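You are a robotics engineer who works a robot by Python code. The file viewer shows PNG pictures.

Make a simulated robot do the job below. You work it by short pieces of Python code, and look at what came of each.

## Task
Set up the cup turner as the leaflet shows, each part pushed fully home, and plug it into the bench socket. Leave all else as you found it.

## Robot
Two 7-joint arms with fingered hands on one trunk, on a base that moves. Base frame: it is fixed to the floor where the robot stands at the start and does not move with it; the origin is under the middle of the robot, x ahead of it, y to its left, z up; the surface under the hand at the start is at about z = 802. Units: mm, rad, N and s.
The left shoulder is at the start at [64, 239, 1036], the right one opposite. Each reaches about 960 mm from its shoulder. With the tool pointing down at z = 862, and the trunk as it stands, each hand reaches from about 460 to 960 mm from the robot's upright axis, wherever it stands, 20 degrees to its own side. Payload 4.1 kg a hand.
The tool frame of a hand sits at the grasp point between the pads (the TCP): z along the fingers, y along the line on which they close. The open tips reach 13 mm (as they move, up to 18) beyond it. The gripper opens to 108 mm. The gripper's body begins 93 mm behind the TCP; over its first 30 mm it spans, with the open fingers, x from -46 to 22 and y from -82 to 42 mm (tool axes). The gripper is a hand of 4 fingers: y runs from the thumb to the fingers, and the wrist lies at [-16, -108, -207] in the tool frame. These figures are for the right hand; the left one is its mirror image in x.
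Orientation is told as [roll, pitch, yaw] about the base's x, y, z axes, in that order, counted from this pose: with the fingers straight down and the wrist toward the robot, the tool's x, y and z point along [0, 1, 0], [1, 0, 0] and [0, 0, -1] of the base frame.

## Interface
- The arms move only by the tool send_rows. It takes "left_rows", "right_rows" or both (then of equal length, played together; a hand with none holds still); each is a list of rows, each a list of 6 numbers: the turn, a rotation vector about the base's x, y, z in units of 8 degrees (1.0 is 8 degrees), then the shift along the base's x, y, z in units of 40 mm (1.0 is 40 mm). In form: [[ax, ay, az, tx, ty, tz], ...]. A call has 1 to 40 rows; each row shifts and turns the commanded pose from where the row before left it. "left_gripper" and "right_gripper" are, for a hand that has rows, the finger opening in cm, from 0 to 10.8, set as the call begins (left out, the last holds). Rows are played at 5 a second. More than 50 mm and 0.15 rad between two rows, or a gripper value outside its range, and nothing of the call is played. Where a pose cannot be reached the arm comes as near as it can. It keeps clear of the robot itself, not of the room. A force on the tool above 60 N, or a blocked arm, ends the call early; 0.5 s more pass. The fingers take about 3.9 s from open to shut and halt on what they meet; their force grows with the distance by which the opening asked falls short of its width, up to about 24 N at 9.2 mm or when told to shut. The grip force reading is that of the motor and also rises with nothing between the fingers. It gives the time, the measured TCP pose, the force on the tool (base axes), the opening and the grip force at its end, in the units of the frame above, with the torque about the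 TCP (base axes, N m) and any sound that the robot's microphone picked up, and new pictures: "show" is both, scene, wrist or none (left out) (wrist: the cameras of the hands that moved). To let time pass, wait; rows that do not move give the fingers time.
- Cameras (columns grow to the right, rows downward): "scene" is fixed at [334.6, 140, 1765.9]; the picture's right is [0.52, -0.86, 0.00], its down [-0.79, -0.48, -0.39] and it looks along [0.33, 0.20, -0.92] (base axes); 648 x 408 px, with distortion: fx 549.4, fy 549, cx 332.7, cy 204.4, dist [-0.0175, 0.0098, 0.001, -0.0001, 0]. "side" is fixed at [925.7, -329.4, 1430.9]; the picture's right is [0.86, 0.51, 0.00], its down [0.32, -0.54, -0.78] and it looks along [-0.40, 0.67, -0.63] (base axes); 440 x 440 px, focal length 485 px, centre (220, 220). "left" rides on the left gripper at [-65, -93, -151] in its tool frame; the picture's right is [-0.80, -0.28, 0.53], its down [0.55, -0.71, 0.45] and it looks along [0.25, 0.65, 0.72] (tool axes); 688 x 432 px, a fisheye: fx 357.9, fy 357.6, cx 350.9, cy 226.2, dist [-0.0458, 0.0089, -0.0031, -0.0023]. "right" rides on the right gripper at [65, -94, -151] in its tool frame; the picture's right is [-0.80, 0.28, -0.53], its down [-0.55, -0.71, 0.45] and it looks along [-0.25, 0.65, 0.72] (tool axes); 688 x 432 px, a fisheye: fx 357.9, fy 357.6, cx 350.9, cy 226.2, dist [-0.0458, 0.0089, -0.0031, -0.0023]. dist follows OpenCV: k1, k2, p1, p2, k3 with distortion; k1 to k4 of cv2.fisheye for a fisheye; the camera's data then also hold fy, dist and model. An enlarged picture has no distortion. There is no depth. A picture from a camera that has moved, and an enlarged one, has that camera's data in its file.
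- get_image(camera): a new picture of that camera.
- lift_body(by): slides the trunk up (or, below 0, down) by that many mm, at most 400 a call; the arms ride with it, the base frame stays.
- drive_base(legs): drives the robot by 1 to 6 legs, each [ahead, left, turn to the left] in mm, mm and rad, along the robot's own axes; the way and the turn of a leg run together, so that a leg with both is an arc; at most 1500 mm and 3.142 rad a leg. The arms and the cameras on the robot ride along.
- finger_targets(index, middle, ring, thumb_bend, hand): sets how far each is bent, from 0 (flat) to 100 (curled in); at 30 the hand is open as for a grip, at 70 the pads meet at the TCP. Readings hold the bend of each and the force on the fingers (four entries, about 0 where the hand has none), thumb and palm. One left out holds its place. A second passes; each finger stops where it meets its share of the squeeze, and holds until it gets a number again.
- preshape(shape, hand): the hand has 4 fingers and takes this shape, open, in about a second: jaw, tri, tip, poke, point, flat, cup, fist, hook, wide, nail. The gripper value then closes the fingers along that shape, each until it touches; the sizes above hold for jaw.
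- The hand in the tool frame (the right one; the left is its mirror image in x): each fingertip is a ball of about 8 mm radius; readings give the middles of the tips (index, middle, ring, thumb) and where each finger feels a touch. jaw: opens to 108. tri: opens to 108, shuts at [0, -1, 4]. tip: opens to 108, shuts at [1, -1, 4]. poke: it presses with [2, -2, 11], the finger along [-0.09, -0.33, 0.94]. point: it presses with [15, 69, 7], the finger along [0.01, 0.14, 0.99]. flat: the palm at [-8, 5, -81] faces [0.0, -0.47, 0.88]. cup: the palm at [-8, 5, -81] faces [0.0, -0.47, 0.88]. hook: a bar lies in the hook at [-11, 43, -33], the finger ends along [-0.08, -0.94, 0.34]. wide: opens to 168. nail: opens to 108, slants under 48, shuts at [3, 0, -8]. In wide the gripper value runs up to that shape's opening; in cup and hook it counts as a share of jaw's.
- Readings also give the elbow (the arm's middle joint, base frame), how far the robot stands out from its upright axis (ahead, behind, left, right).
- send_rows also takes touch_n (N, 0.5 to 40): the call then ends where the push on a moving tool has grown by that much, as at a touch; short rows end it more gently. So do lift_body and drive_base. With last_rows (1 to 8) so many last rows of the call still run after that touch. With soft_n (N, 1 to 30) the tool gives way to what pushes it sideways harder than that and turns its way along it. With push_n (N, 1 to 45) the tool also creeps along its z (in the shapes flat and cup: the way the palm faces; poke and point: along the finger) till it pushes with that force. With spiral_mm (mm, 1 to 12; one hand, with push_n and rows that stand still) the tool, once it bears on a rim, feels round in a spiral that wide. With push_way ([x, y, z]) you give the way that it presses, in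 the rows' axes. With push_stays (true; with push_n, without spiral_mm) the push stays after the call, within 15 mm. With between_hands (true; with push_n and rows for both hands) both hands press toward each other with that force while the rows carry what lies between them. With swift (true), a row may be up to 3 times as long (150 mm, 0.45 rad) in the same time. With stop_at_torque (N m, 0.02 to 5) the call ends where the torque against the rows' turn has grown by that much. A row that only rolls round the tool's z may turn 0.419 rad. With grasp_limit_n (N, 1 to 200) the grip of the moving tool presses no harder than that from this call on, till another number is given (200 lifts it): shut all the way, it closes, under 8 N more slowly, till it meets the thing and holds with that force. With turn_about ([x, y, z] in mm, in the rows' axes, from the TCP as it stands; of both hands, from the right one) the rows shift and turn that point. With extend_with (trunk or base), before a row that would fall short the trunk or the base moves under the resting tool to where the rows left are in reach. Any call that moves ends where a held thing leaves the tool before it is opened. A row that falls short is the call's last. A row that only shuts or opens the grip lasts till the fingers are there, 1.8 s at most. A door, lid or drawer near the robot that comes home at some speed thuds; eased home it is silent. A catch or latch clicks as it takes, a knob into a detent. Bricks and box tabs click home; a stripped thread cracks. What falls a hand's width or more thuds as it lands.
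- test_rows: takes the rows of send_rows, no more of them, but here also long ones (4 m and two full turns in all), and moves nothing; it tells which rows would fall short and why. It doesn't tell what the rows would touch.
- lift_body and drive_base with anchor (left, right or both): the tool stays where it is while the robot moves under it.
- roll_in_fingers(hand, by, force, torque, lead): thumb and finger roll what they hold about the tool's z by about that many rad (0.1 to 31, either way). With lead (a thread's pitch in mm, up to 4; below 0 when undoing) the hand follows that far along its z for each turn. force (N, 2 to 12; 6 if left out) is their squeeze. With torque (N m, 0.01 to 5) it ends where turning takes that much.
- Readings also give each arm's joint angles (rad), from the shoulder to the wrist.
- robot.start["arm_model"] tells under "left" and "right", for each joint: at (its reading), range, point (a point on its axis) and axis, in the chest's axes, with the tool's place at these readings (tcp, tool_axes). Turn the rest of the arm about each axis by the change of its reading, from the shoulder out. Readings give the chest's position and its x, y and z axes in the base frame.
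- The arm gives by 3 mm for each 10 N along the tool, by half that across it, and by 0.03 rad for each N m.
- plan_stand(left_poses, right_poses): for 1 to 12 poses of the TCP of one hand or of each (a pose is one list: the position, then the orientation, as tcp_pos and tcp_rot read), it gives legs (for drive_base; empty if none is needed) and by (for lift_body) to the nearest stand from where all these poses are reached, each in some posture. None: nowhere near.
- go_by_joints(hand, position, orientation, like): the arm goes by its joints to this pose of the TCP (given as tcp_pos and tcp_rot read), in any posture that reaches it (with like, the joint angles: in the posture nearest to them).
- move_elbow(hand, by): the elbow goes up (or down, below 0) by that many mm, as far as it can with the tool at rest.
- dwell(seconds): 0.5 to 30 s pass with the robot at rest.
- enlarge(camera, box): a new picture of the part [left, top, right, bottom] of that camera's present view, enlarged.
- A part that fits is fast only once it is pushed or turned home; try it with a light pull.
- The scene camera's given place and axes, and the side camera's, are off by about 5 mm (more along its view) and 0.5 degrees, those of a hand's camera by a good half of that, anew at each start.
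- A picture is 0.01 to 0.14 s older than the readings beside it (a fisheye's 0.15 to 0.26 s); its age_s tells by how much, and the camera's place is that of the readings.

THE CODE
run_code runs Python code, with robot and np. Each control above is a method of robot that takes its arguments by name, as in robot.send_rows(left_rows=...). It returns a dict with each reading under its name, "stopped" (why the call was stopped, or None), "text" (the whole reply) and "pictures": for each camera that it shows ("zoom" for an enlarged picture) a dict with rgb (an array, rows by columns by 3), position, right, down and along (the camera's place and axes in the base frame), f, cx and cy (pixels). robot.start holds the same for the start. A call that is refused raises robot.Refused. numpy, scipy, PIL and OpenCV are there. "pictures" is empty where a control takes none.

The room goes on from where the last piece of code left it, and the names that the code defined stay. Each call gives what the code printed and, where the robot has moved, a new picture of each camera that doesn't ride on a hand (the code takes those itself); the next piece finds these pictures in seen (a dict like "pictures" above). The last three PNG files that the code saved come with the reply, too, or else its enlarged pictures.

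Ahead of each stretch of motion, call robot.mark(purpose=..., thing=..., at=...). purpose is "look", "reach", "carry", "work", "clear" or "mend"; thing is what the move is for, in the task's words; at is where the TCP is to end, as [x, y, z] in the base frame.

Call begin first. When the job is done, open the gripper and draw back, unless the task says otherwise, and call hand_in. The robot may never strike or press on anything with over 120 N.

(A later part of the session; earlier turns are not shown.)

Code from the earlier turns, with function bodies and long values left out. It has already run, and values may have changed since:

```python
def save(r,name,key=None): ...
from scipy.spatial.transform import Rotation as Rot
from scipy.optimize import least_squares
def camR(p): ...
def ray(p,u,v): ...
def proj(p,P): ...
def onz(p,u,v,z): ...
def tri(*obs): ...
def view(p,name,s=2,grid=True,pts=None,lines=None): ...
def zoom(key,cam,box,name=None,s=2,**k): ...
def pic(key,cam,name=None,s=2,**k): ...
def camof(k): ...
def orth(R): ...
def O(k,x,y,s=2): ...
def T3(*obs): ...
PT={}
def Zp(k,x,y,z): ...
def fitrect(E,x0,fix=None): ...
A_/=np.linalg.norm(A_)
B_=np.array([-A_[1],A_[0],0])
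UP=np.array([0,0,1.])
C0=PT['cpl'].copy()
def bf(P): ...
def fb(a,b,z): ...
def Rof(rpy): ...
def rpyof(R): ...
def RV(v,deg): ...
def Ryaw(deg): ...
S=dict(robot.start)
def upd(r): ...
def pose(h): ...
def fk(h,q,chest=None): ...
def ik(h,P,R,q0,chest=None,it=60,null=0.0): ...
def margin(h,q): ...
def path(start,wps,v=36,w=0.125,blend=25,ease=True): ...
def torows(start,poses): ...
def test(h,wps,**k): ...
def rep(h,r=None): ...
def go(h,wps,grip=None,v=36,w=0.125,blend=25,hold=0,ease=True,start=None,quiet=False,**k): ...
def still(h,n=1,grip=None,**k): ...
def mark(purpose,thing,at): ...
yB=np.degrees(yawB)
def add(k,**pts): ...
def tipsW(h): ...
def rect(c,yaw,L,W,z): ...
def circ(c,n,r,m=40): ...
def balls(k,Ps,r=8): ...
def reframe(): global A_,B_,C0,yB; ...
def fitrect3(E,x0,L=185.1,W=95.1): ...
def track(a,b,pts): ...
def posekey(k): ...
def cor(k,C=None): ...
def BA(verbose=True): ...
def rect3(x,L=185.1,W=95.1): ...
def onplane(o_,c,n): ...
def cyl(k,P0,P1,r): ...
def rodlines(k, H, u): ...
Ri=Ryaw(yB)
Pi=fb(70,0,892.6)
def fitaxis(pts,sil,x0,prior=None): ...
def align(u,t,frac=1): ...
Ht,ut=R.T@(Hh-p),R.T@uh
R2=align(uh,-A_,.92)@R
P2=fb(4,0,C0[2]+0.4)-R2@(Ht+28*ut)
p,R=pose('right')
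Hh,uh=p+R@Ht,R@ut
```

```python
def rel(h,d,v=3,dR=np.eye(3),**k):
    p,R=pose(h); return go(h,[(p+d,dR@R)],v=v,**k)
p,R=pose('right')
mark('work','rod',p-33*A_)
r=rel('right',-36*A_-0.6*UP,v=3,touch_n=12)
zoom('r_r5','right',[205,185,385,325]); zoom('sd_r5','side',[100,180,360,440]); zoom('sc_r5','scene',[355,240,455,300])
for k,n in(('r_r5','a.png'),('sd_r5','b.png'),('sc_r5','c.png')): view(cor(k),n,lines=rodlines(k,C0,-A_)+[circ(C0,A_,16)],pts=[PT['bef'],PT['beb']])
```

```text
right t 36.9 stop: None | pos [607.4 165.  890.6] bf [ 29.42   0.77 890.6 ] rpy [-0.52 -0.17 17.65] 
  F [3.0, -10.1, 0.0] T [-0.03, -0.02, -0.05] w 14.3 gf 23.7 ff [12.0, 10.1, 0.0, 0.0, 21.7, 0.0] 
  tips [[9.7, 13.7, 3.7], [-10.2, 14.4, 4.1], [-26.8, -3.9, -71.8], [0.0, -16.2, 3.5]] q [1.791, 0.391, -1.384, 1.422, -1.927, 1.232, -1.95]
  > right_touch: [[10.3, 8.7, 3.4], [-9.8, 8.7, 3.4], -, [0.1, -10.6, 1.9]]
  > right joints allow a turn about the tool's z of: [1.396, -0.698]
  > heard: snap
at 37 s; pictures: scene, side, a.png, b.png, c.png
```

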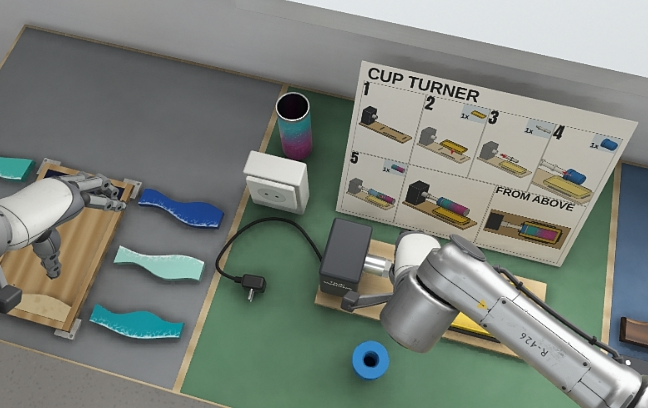

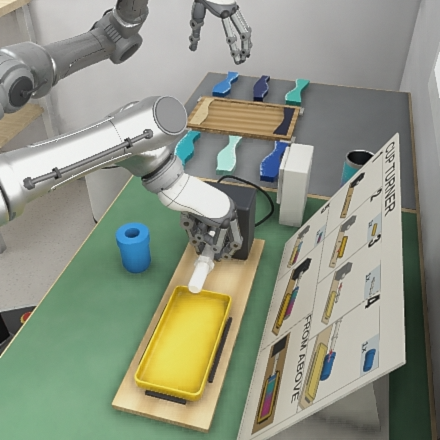

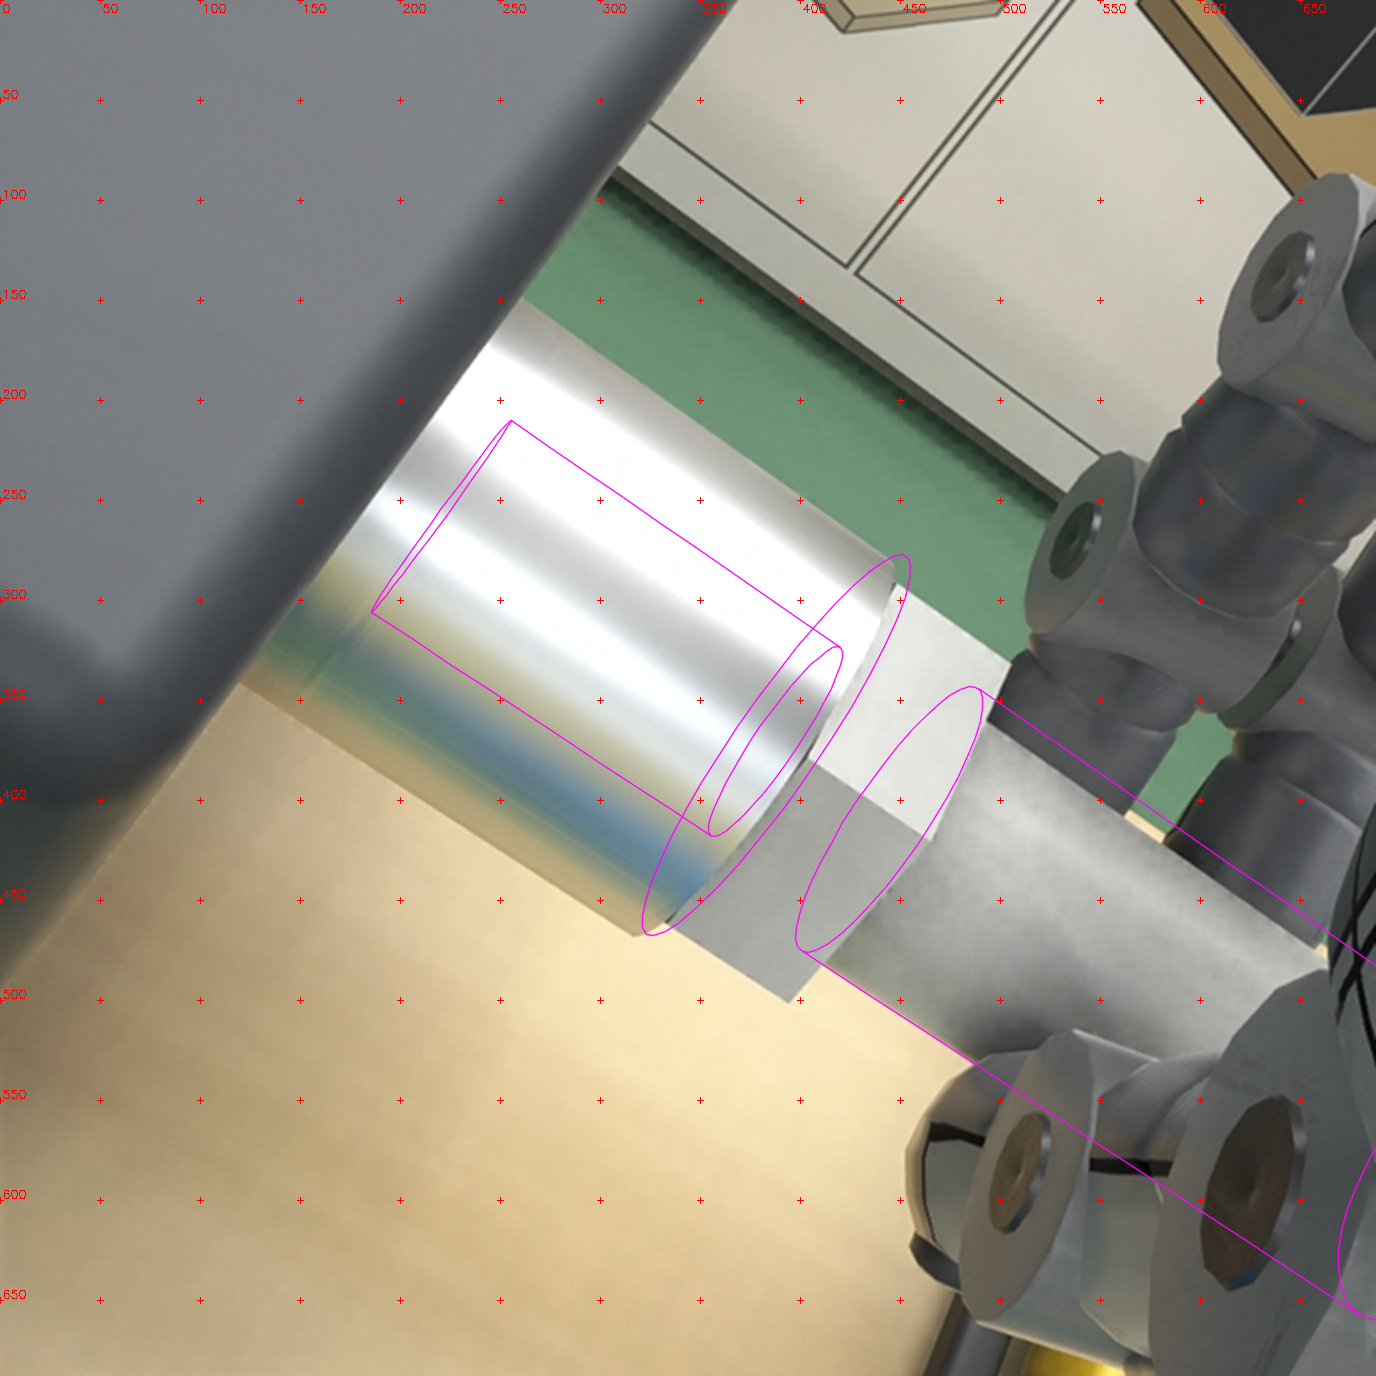

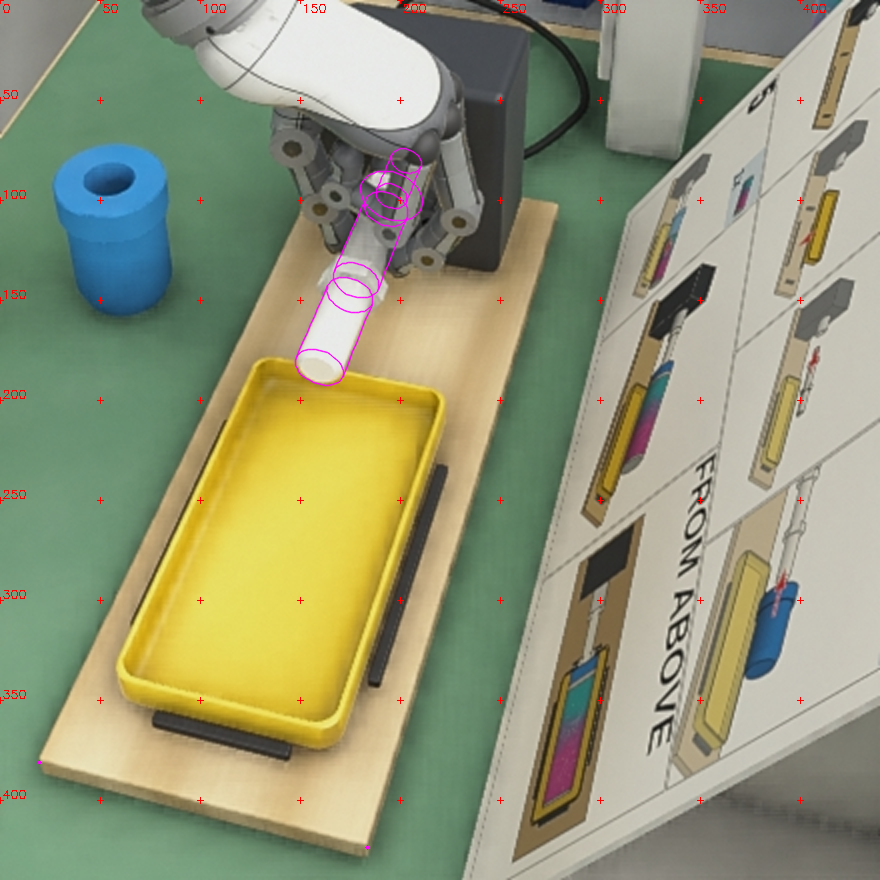

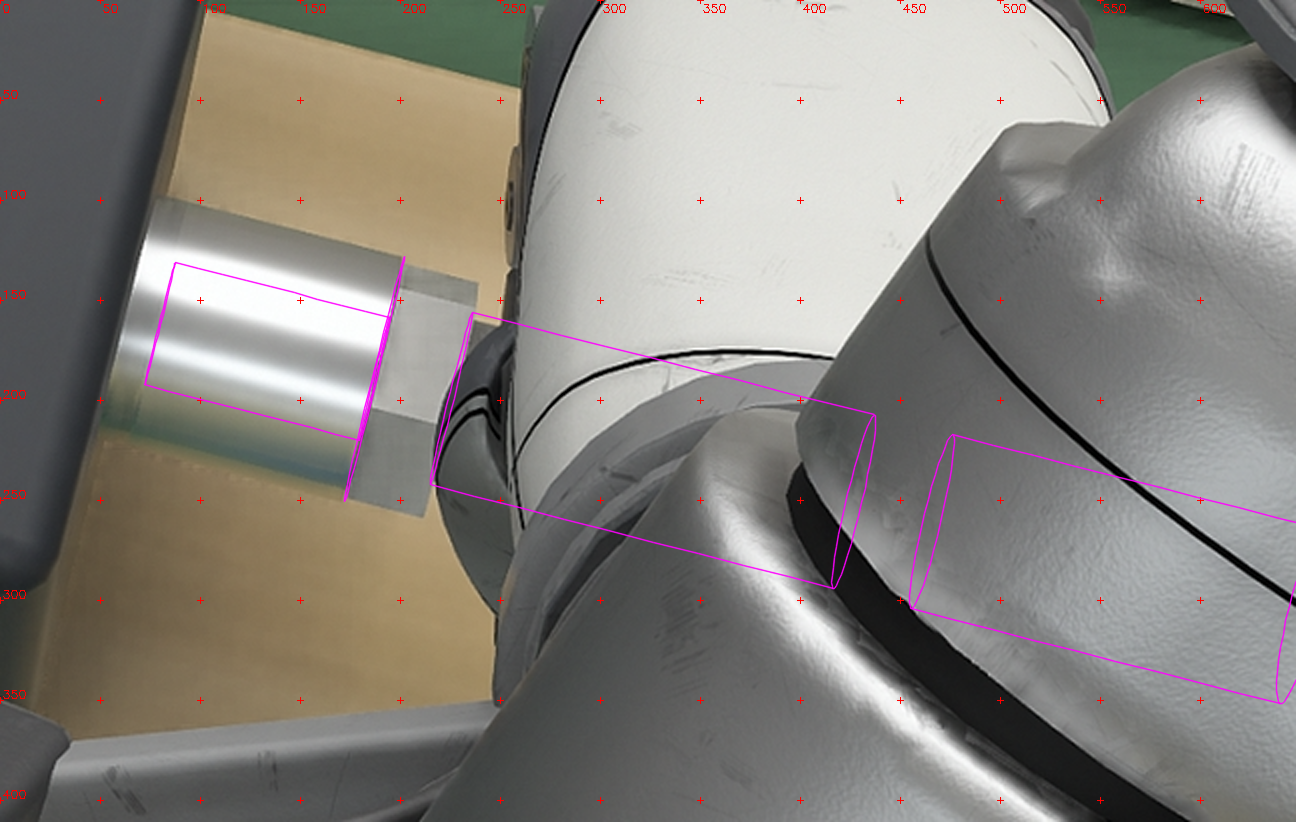

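```python
def Fb(h):
    F=np.array(S.get(h+'_mean force') if 'mean force' in S['text'] else S[h+'_wrist_force']); return np.array([F@A_,F@B_,F[2]])
p,R=pose('right')
mark('work','rod',p+2*A_)
r=rel('right',5.5*A_,v=3,hold=2); print(Fb('right'))
zoom('sc_r6','scene',[355,240,455,300],'a.png')
fo=PT['foam']; print(fo,bf(fo))
def Rside(psi,phi,h='right'):
    d=np.array([np.cos(np.radians(psi)),np.sin(np.radians(psi)),0]); c,s=np.cos(np.radians(phi)),np.sin(np.radians(phi))
    z=c*d-s*UP; x=(c*UP+s*d)*(1 if h=='right' else -1); return np.array([x,np.cross(z,x),z]).T
def sim(h,wps,q=None,chest=None,start=None,show=True):
    q=np.array(S[h+'_joint angles'] if q is None else q); st=start or pose(h)
    for w in wps:
        em=0
        for P,R in path(st,[w],v=50,w=.2,ease=False):
            q,e=ik(h,P,R,q,chest,null=.1); em=max(em,e)
        st=w; pts=fk(h,q,chest)[2]
        if show: print('err %.3f'%em,'q',q,'margin %.2f'%margin(h,q).min(),'elbow',bf(pts[3]).round(),'wrist',bf(pts[5]).round())
    return q
```

```text
right t 38.6 stop: None | pos [607.1 163.1 891.3] bf [ 31.17  -0.04 891.3 ] rpy [-0.46 -0.34 17.93] 
  F [2.2, -1.2, -1.1] T [-0.02, 0.02, -0.12] w 14.3 gf 23.5 ff [12.5, 10.8, 0.1, 0.0, 21.2, 0.0] 
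  tips [[9.7, 13.7, 3.7], [-10.2, 14.4, 4.1], [-26.8, -3.9, -71.8], [0.0, -16.2, 3.5]] q [1.789, 0.4, -1.384, 1.429, -1.927, 1.227, -1.951]
  > left_mean force: [0.12, 0.22, 0.37]
  > right_mean force: [2.05, -1.33, -0.31]
  > right_touch: [[9.7, 10.1, 2.7], [-10.4, 9.1, 3.0], -, [-0.1, -10.8, 2.4]]
  > right joints allow a turn about the tool's z of: [1.396, -0.698]
[ 1.83  1.62 -0.31]
[461.06 140.37 880.18] [  13.65 -146.79  880.18]
at 39 s; pictures: scene, side, a.png
```

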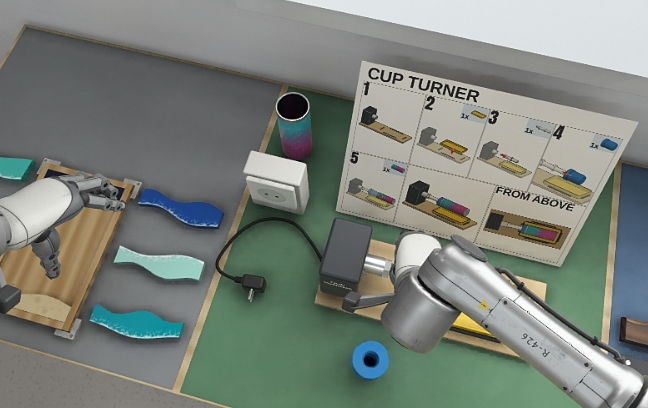

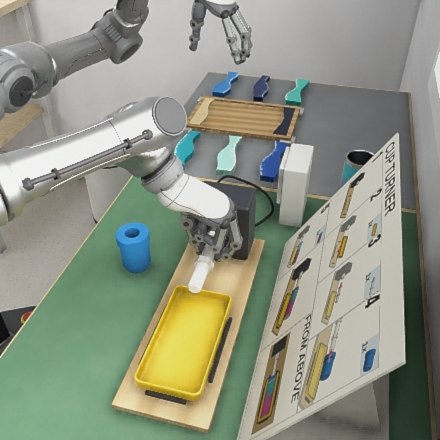

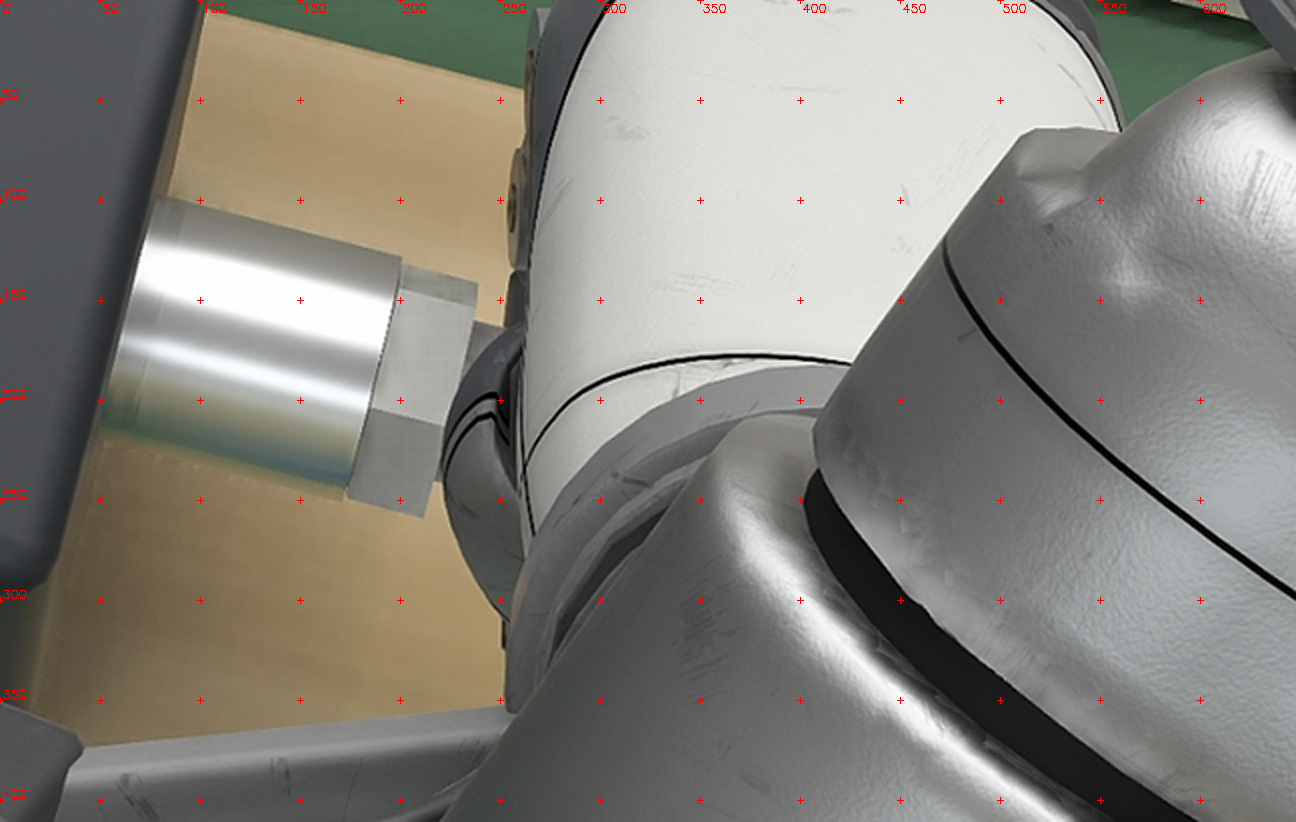

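```python
r=rel('right',2.5*A_,v=3,hold=2); print(Fb('right'))
zoom('sc_r6','scene',[355,240,455,300],'a.png')
p,R=pose('right')
for psi,phi in((yB+90,18),(90,18),(75,18)):
    Rf=Rside(psi,phi); Pf=np.array([fo[0],fo[1],846.]); Re=RV(B_,-phi)@Ryaw(yB)
    if (Re@[np.cos(np.radians(phi)),0,-np.sin(np.radians(phi))])@(-A_)<.999: Re=RV(B_,phi)@Ryaw(yB)
    wps=[(p+[0,0,45],R),(fb(110,-110,945),RV(Rot.from_matrix(Rf@R.T).as_rotvec(),45)@R),(Pf-75*Rf[:,2],Rf),(Pf,Rf),(Pf+[0,0,60],Rf),(fb(175,-60,915),Re),(fb(175,0,890),Re),(fb(106,0,890),Re)]
    print(psi,phi); sim('right',wps); test('right',wps)
```

```text
right t 39.7 stop: None | pos [607.2 162.7 891.3] bf [ 31.58  -0.05 891.3 ] rpy [-0.23 -0.23 18.11] 
  F [1.2, 4.0, -0.2] T [0.03, 0.0, -0.08] w 14.6 gf 24.3 ff [12.5, 10.9, 0.1, 0.0, 21.2, 0.1] 
  tips [[9.7, 13.7, 3.7], [-10.2, 14.4, 4.1], [-26.8, -3.9, -71.8], [0.0, -16.2, 3.5]] q [1.787, 0.403, -1.382, 1.433, -1.927, 1.223, -1.951]
  > left_mean force: [-0.2, -0.22, -0.11]
  > right_mean force: [0.87, 3.35, -0.22]
  > right_touch: [[10.8, 9.4, 2.6], [-9.2, 9.2, 3.2], -, [-0.6, -10.6, 1.8]]
  > right joints allow a turn about the tool's z of: [1.571, -0.698]
[-2.99  1.74 -0.22]
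105.65257155170794 18
err 0.000 q [ 1.84  0.42 -1.35  1.4  -1.85  1.25 -2.01] margin 0.75 elbow [ 354. -244. 1172.] wrist [  52. -108. 1143.]
err 0.000 q [ 1.39  0.97 -1.13  2.   -1.83  0.71 -1.7 ] margin 0.52 elbow [ 569. -359. 1077.] wrist [ 269. -217. 1080.]
err 0.000 q [ 0.93  0.91 -1.04  2.07 -2.17  0.32 -1.47] margin 0.45 elbow [ 582. -409.  928.] wrist [ 287. -255.  918.]
err 0.000 q [ 0.81  0.65 -0.93  2.05 -2.36  0.52 -1.46] margin 0.47 elbow [ 518. -387.  847.] wrist [ 216. -255.  895.]
err 0.000 q [ 0.88  0.65 -0.83  2.1  -2.29  0.65 -1.43] margin 0.41 elbow [ 517. -368.  869.] wrist [ 216. -255.  955.]
err 0.000 q [ 1.77  0.64 -1.35  1.75 -2.01  1.54 -2.03] margin 0.47 elbow [ 438. -273. 1167.] wrist [ 126. -168. 1117.]
err 0.000 q [ 1.75  0.57 -1.41  1.54 -2.03  1.42 -2.13] margin 0.59 elbow [ 417. -259. 1152.] wrist [ 126. -108. 1092.]
err 0.000 q [ 1.81  0.42 -1.43  1.44 -2.    1.44 -2.07] margin 0.57 elbow [ 355. -240. 1158.] wrist [  57. -108. 1092.]
every row is in reach
right fingertips at the last pose, as now bent (base frame): [[640.0, 101.0, 883.0], [645.0, 83.0, 889.0], [626.0, 85.0, 965.0], [613.0, 84.0, 887.0]]
90 18
err 0.000 q [ 1.84  0.42 -1.35  1.4  -1.85  1.25 -2.01] margin 0.75 elbow [ 354. -244. 1172.] wrist [  52. -108. 1143.]
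err 0.000 q [ 1.46  0.96 -1.15  2.12 -2.12  0.86 -1.29] margin 0.39 elbow [ 561. -352. 1099.] wrist [ 245. -247. 1078.]
err 0.000 q [ 0.83  0.84 -0.92  2.38 -2.8   0.81 -0.86] margin 0.06 elbow [ 569. -417.  890.] wrist [ 248. -325.  918.]
err 0.001 q [ 0.71  0.55 -0.86  2.26 -2.84  0.91 -1.09] margin 0.02 elbow [ 488. -400.  802.] wrist [ 179. -306.  895.]
err 0.000 q [ 0.77  0.51 -0.73  2.3  -2.71  1.05 -1.15] margin 0.15 elbow [ 476. -375.  816.] wrist [ 179. -305.  955.]
err 0.000 q [ 1.69  0.63 -1.24  1.76 -2.07  1.62 -2.07] margin 0.39 elbow [ 443. -268. 1140.] wrist [ 126. -168. 1117.]
err 0.000 q [ 1.69  0.56 -1.32  1.55 -2.09  1.48 -2.16] margin 0.53 elbow [ 422. -256. 1131.] wrist [ 126. -108. 1092.]
err 0.000 q [ 1.76  0.41 -1.35  1.45 -2.06  1.49 -2.09] margin 0.51 elbow [ 360. -237. 1141.] wrist [  57. -108. 1092.]
every row is in reach
right fingertips at the last pose, as now bent (base frame): [[640.0, 101.0, 883.0], [645.0, 83.0, 889.0], [626.0, 85.0, 965.0], [613.0, 84.0, 887.0]]
75 18
err 0.000 q [ 1.84  0.42 -1.35  1.4  -1.85  1.25 -2.01] margin 0.75 elbow [ 354. -244. 1172.] wrist [  52. -108. 1143.]
err 0.000 q [ 1.55  0.92 -1.19  2.2  -2.27  1.07 -1.05] margin 0.31 elbow [ 541. -336. 1122.] wrist [ 218. -269. 1079.]
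err 0.171 q [ 0.44  0.46 -0.62  2.49 -2.84  1.26 -1.21] margin 0.02 elbow [ 457. -477.  732.] wrist [ 196. -377.  919.]
err 0.088 q [-0.19 -0.38 -0.38  2.28 -2.84  1.08 -2.39] margin 0.02 elbow [ 117. -612.  686.] wrist [ 137. -347.  893.]
err 0.208 q [ 0.01 -0.38 -0.37  2.39 -2.84  1.3  -2.21] margin 0.02 elbow [ 134. -552.  686.] wrist [ 141. -353.  958.]
err 0.090 q [ 1.54  0.58 -1.04  1.77 -2.2   1.77 -2.17] margin 0.23 elbow [ 445. -260. 1084.] wrist [ 127. -168. 1117.]
err 0.000 q [ 1.57  0.54 -1.15  1.56 -2.2   1.6  -2.23] margin 0.41 elbow [ 427. -252. 1089.] wrist [ 127. -108. 1092.]
err 0.000 q [ 1.67  0.39 -1.22  1.46 -2.17  1.59 -2.15] margin 0.42 elbow [ 366. -233. 1107.] wrist [  57. -108. 1092.]
right hand would fall short: row 4, 5, 6, 7, 8 (row 4: the arm would meet the robot's body; short by 53.0 mm and 0.0 rad; another posture of the arm reaches the last pose; with extend_with the robot looks for a place from which the rows are in reach)
right fingertips at the last pose, as now bent (base frame): [[640.0, 101.0, 883.0], [645.0, 83.0, 889.0], [626.0, 85.0, 965.0], [613.0, 84.0, 887.0]]
at 40 s; pictures: scene, side, a.png
```

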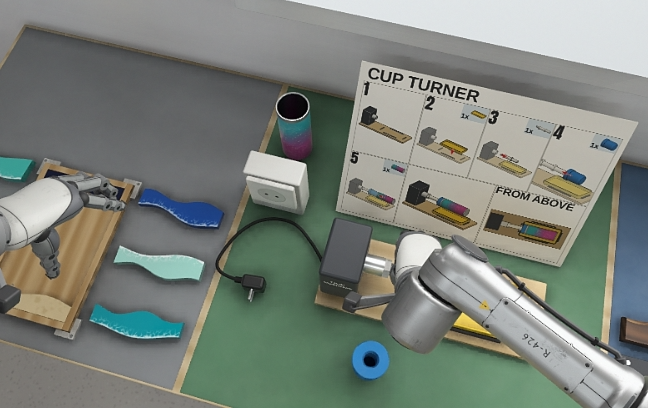

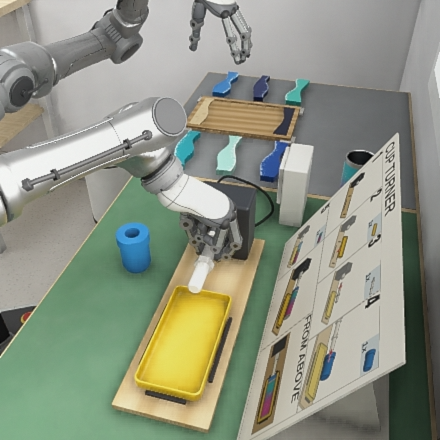

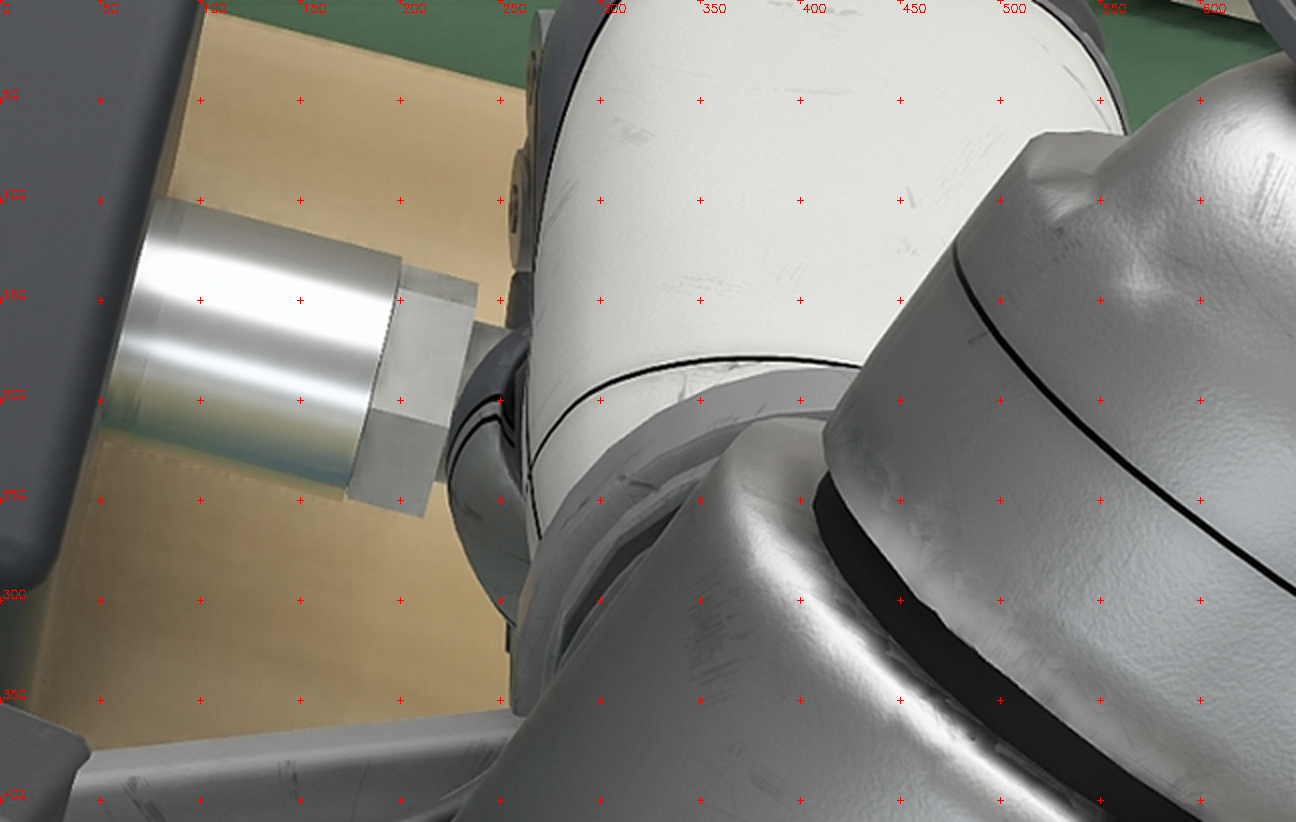

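```python
p,R=pose('right'); phi=18
Rf=Rside(yB+90,phi); Pf=np.array([fo[0],fo[1],846.])
mark('clear','rod',p+[0,0,45])
still('right',1,grip=3.6)
p,R=pose('right')
mark('reach','foam insert',Pf)
go('right',[(p+[0,0,50]+5*A_,R),(fb(100,-110,950),RV(Rot.from_matrix(Rf@R.T).as_rotvec(),40)@R),(Pf-70*Rf[:,2]+[0,0,12],Rf)],grip=9.0,blend=25)
upd(robot.preshape(shape='jaw',hand='right')); rep('right')
print(bf(S['right_elbow']),[bf(x).round() for x in fk('right',S['right_joint angles'])[2]])
zoom('r_f1','right',[170,150,450,430]); zoom('sd_f1','side',[0,170,270,440]); zoom('sc_f1','scene',[330,230,610,408])
def foamlines(k,H,u): return cyl(k,H,H-17*u,28.7)+cyl(k,H-17*u,H-70*u,25.6)+[circ(H,u,13.3)]
for k,n in(('r_f1','a.png'),('sd_f1','b.png'),('sc_f1','c.png')): view(cor(k),n,lines=foamlines(k,fo,UP)+rodlines(k,C0,-A_))
```

```text
right t 41.6 stop: None | pos [608.2 162.9 890.6] bf [ 31.66   0.97 890.6 ] rpy [-0.34 -0.23 18.05] 
  F [-1.1, -0.7, -0.4] T [-0.03, 0.01, 0.03] w 36.7 gf 0.1 ff [0.0, 0.0, 0.1, 0.0, 0.1, 0.0] 
  tips [[8.3, 25.6, 4.1], [-9.1, 25.5, 4.9], [-26.6, -6.8, -61.2], [-2.0, -26.3, 3.0]] q [1.787, 0.401, -1.384, 1.431, -1.925, 1.223, -1.955]
  > left_mean force: [0.04, -0.14, -0.09]
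  > right_mean force: [0.74, 1.16, 0.18]
  > right joints allow a turn about the tool's z of: [1.396, -0.698]
right t 44.6 stop: None | pos [477.8  74.6 879.3] bf [  81.5  -148.42  879.3 ] rpy [71.79  0.11 15.81] 
  F [0.2, 0.0, 0.5] T [0.04, -0.01, -0.01] w 93.0 gf 0.0 ff [0.0, 0.0, 0.0, 0.0, 0.0, 0.0] 
  tips [[9.0, 51.6, 4.7], [-9.1, 52.2, 4.9], [-27.0, -8.5, -59.6], [-6.2, -51.9, 2.9]] q [0.929, 0.901, -0.998, 2.086, -2.15, 0.361, -1.482]
  > right joints allow a turn about the tool's z of: [6.283, -2.618]
right t 45.5 stop: None | pos [478.1  74.6 879.5] bf [  81.58 -148.13  879.5 ] rpy [71.79  0.11 15.81] 
  F [0.3, -0.4, -0.8] T [-0.01, -0.04, 0.01] w 104.7 gf 0.1 ff [0.0, 0.0, 0.0, 0.0, 0.0, 0.0] 
  tips [[8.2, 60.9, 3.2], [-9.0, 61.5, 4.3], [-28.3, 53.4, 1.2], [-6.3, -60.1, 1.4]] q [0.93, 0.902, -1.0, 2.086, -2.149, 0.361, -1.482]
[ 584.45 -407.11  928.8 ] [array([ 203., -606., 1037.]), array([ 276., -608., 1045.]), array([ 372., -556., 1010.]), array([ 582., -408.,  927.]), array([ 509., -325.,  927.]), array([ 285., -257.,  931.]), array([ 243., -225.,  917.])]
at 46 s; pictures: scene, side, a.png, b.png, c.png
```

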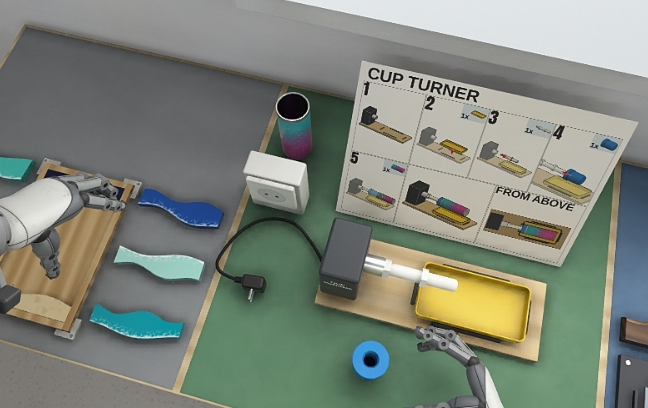

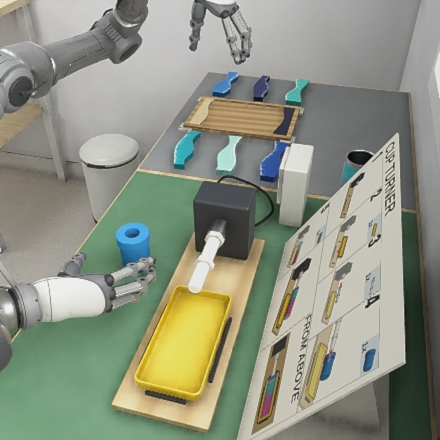

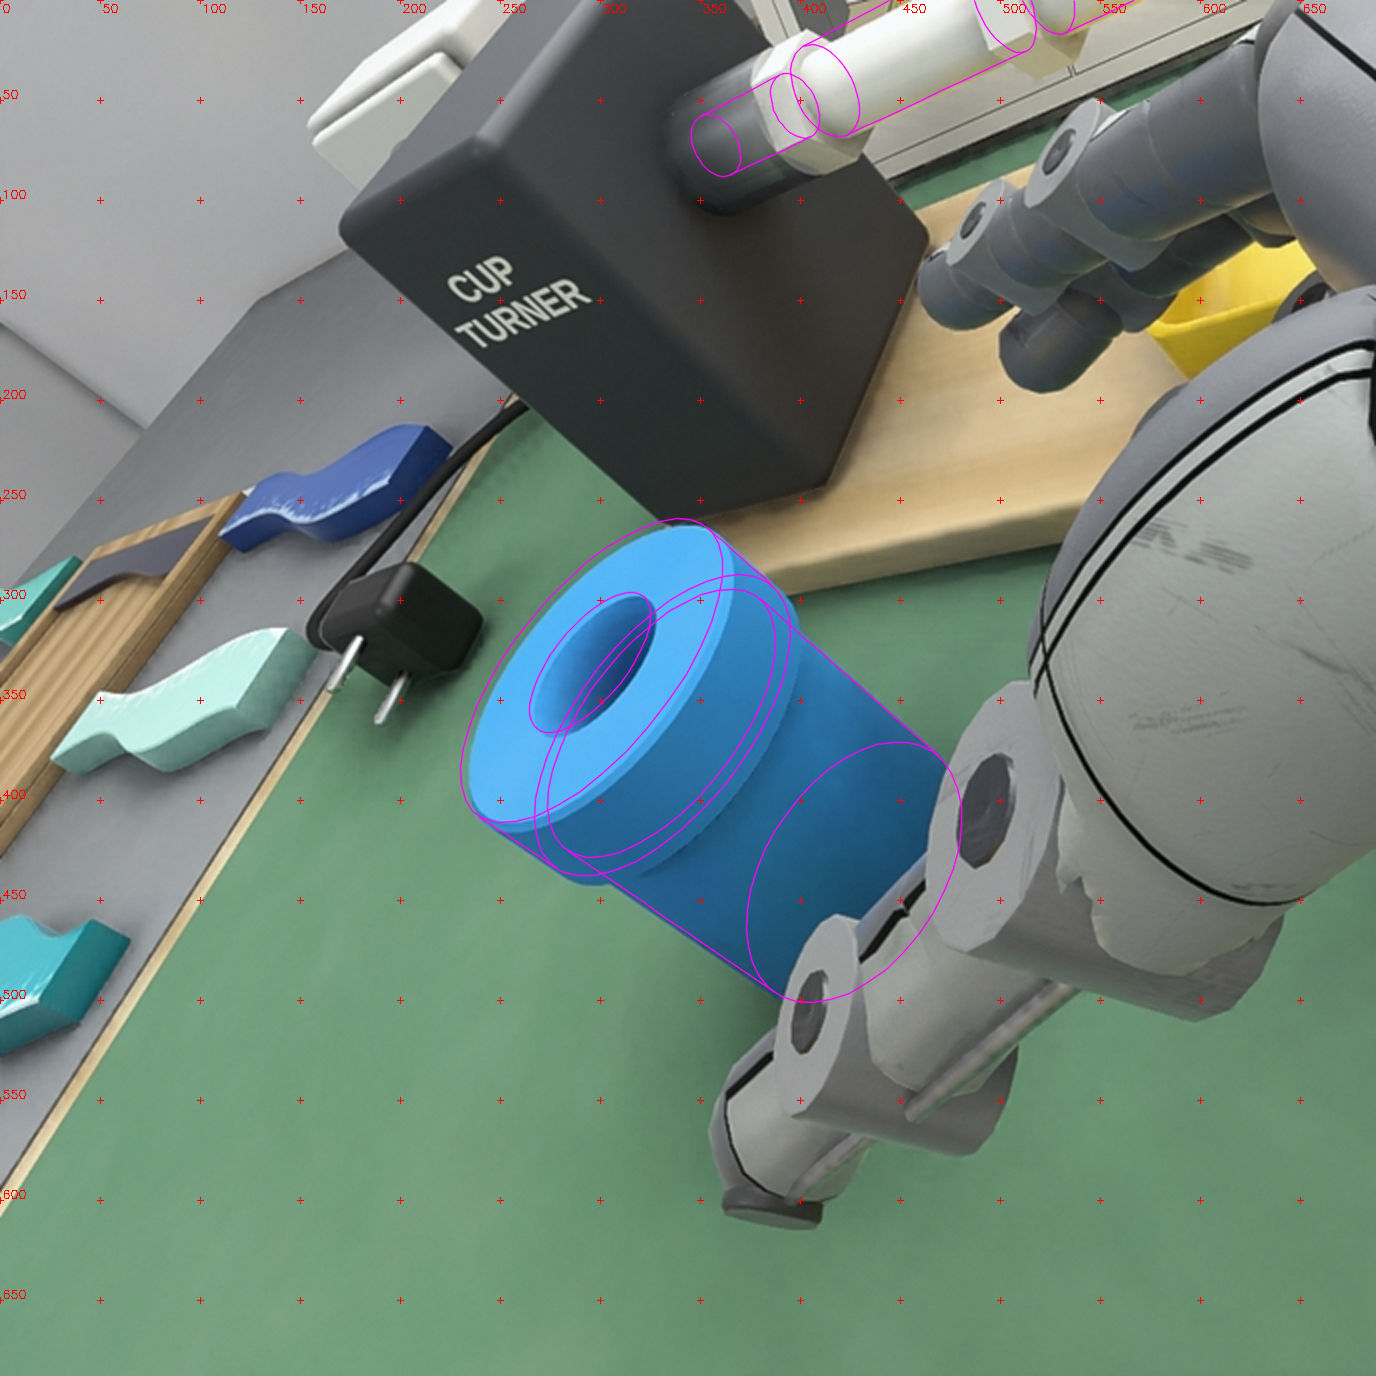

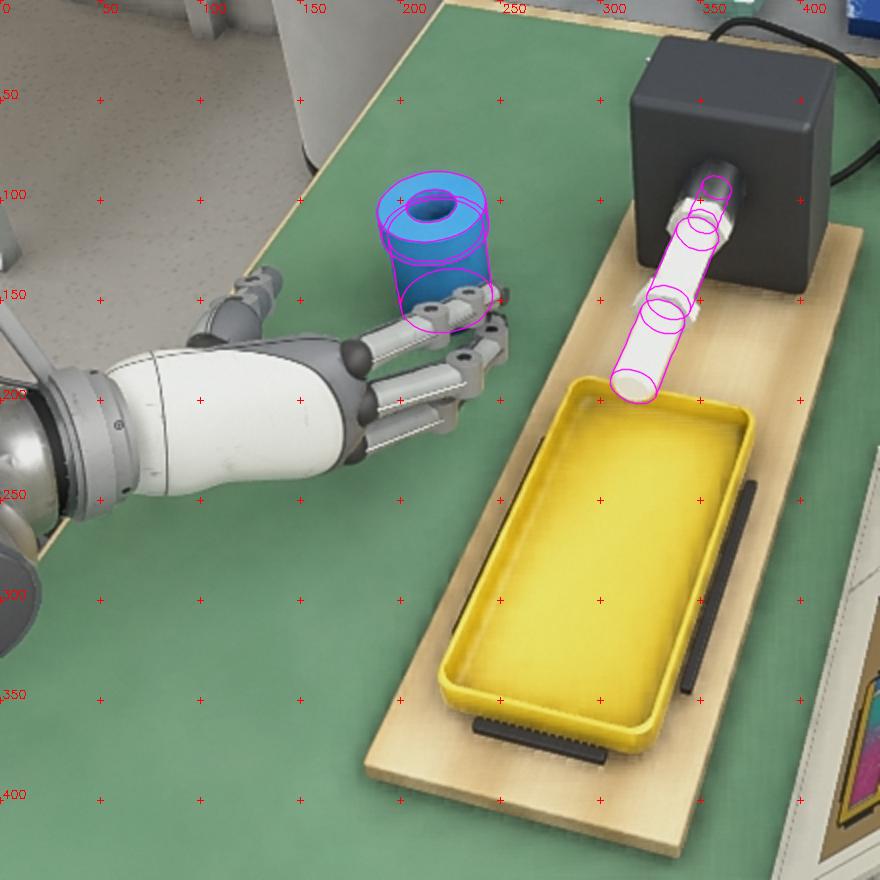

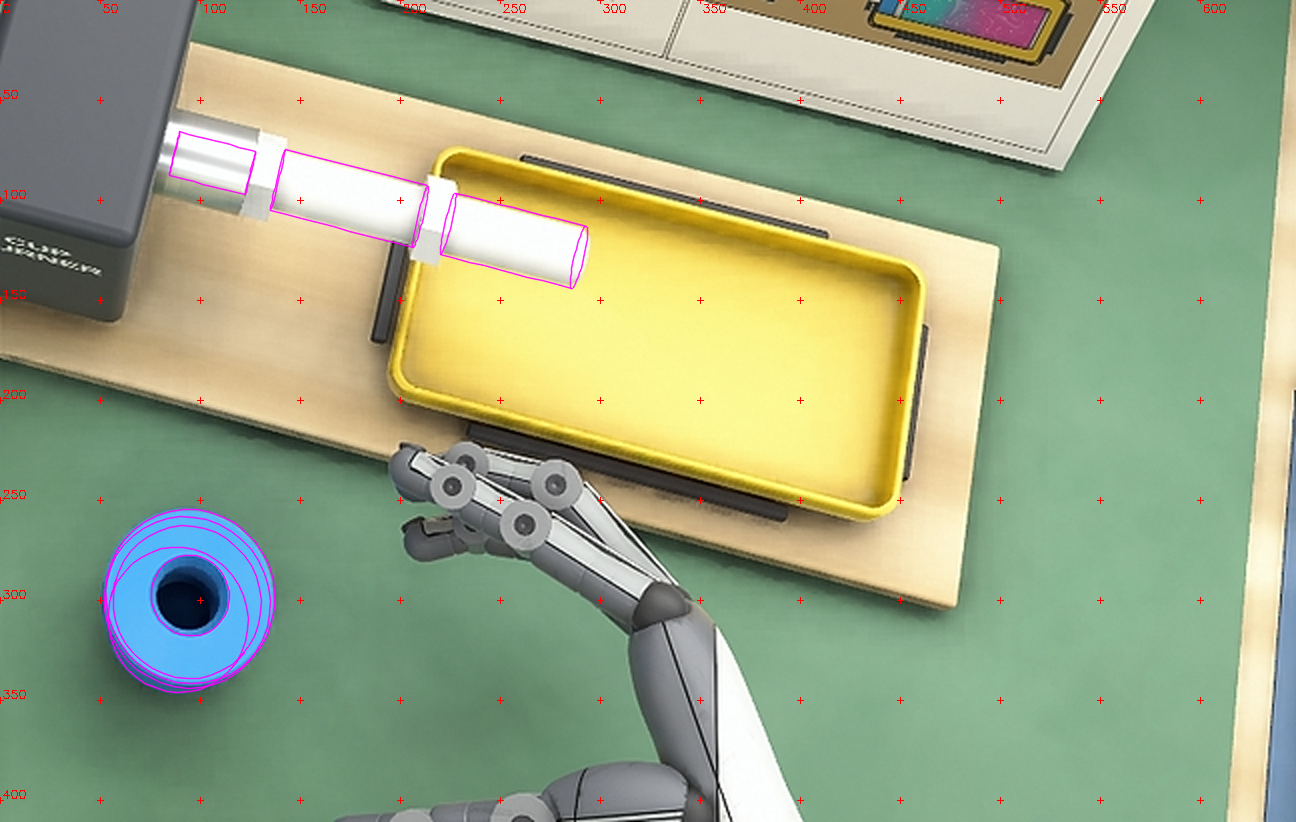

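```python
add('r_f1',foam=(594,665),pinU=(333,688),pinD=(379,721),T=(456,334)); add('sc_f1',foam=(190,595)); add('sc_tum',tum=(624,220))
BA(False); reframe(); fo=PT['foam']; print(bf(fo),bf(PT['pinU']),bf(PT['pinD']),bf(PT['tum']))
Rf=Rside(yB+90,phi); Pf=np.array([fo[0],fo[1],845.5])
mark('reach','foam insert',Pf)
r=go('right',[(Pf,Rf)],grip=7.2,v=14)
print(bf(S['right_elbow']))
if not r['stopped'] and max(S['right_finger forces'])<1: still('right',2,grip=0)
zoom('r_f2','right',[200,150,450,400]); zoom('sd_f2','side',[60,200,180,320]); zoom('sc_f2','scene',[320,320,460,408])
for k,n in(('r_f2','a.png'),('sd_f2','b.png'),('sc_f2','c.png')): view(cor(k),n,lines=foamlines(k,fo,UP))
```

```text
{'scene': array([ 1.94, -2.3 ,  3.31, -0.64,  5.75,  8.24]), 'side': array([-1.2 , -2.06,  1.01, -3.44, -5.53,  4.55]), 'left': array([ 3.18,  2.42, -4.65,  2.3 ,  0.54,  2.29]), 'right': array([-0.51, -1.21, -1.18, -6.54, -0.89,  0.86])} rms 0.37687027548344393
yB 15.6097491380232 C0 [598.94 193.83 889.81] board z 812.8459455083542
[  13.62 -147.    879.52] [-210.29  -96.32  829.35] [-210.26  -96.49  810.83] [-218.78  221.13  951.82]
right t 47.3 stop: None | pos [461.9 140.9 846. ] bf [  14.1  -146.23  846.  ] rpy [71.79  0.23 15.81] 
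  F [-0.4, 0.2, 0.5] T [-0.03, -0.01, 0.01] w 72.7 gf 0.2 ff [0.1, 0.0, 0.0, 0.0, 0.0, 0.0] 
  tips [[9.4, 43.0, 4.6], [-9.9, 44.2, 4.2], [-26.6, 44.3, -0.3], [-5.4, -43.4, 2.7]] q [0.833, 0.66, -0.942, 2.053, -2.37, 0.52, -1.433]
  > right joints allow a turn about the tool's z of: [6.283, -2.618]
[ 519.79 -382.83  851.3 ]
right t 49.6 stop: None | pos [461.8 140.7 846.3] bf [  14.27 -146.38  846.3 ] rpy [71.68  0.11 15.81] 
  F [0.3, 0.0, 0.0] T [-0.05, -0.06, 0.03] w 40.6 gf 24.2 ff [12.0, 7.6, 3.2, 0.1, 23.4, 0.0] 
  tips [[8.7, 28.4, 3.7], [-9.8, 27.5, 3.9], [-27.1, 27.2, 0.7], [-3.0, -33.1, 3.0]] q [0.833, 0.66, -0.942, 2.053, -2.372, 0.522, -1.433]
  > left_mean force: [-0.05, 0.01, 0.0]
  > right_mean force: [-0.07, 0.12, 0.18]
  > right_touch: [[8.3, 22.8, 4.0], [-10.9, 22.8, 4.0], [-26.8, 21.6, 2.7], [-2.9, -28.2, 3.1]]
  > right joints allow a turn about the tool's z of: [6.283, -2.618]
at 50 s; pictures: scene, side, a.png, b.png, c.png
```

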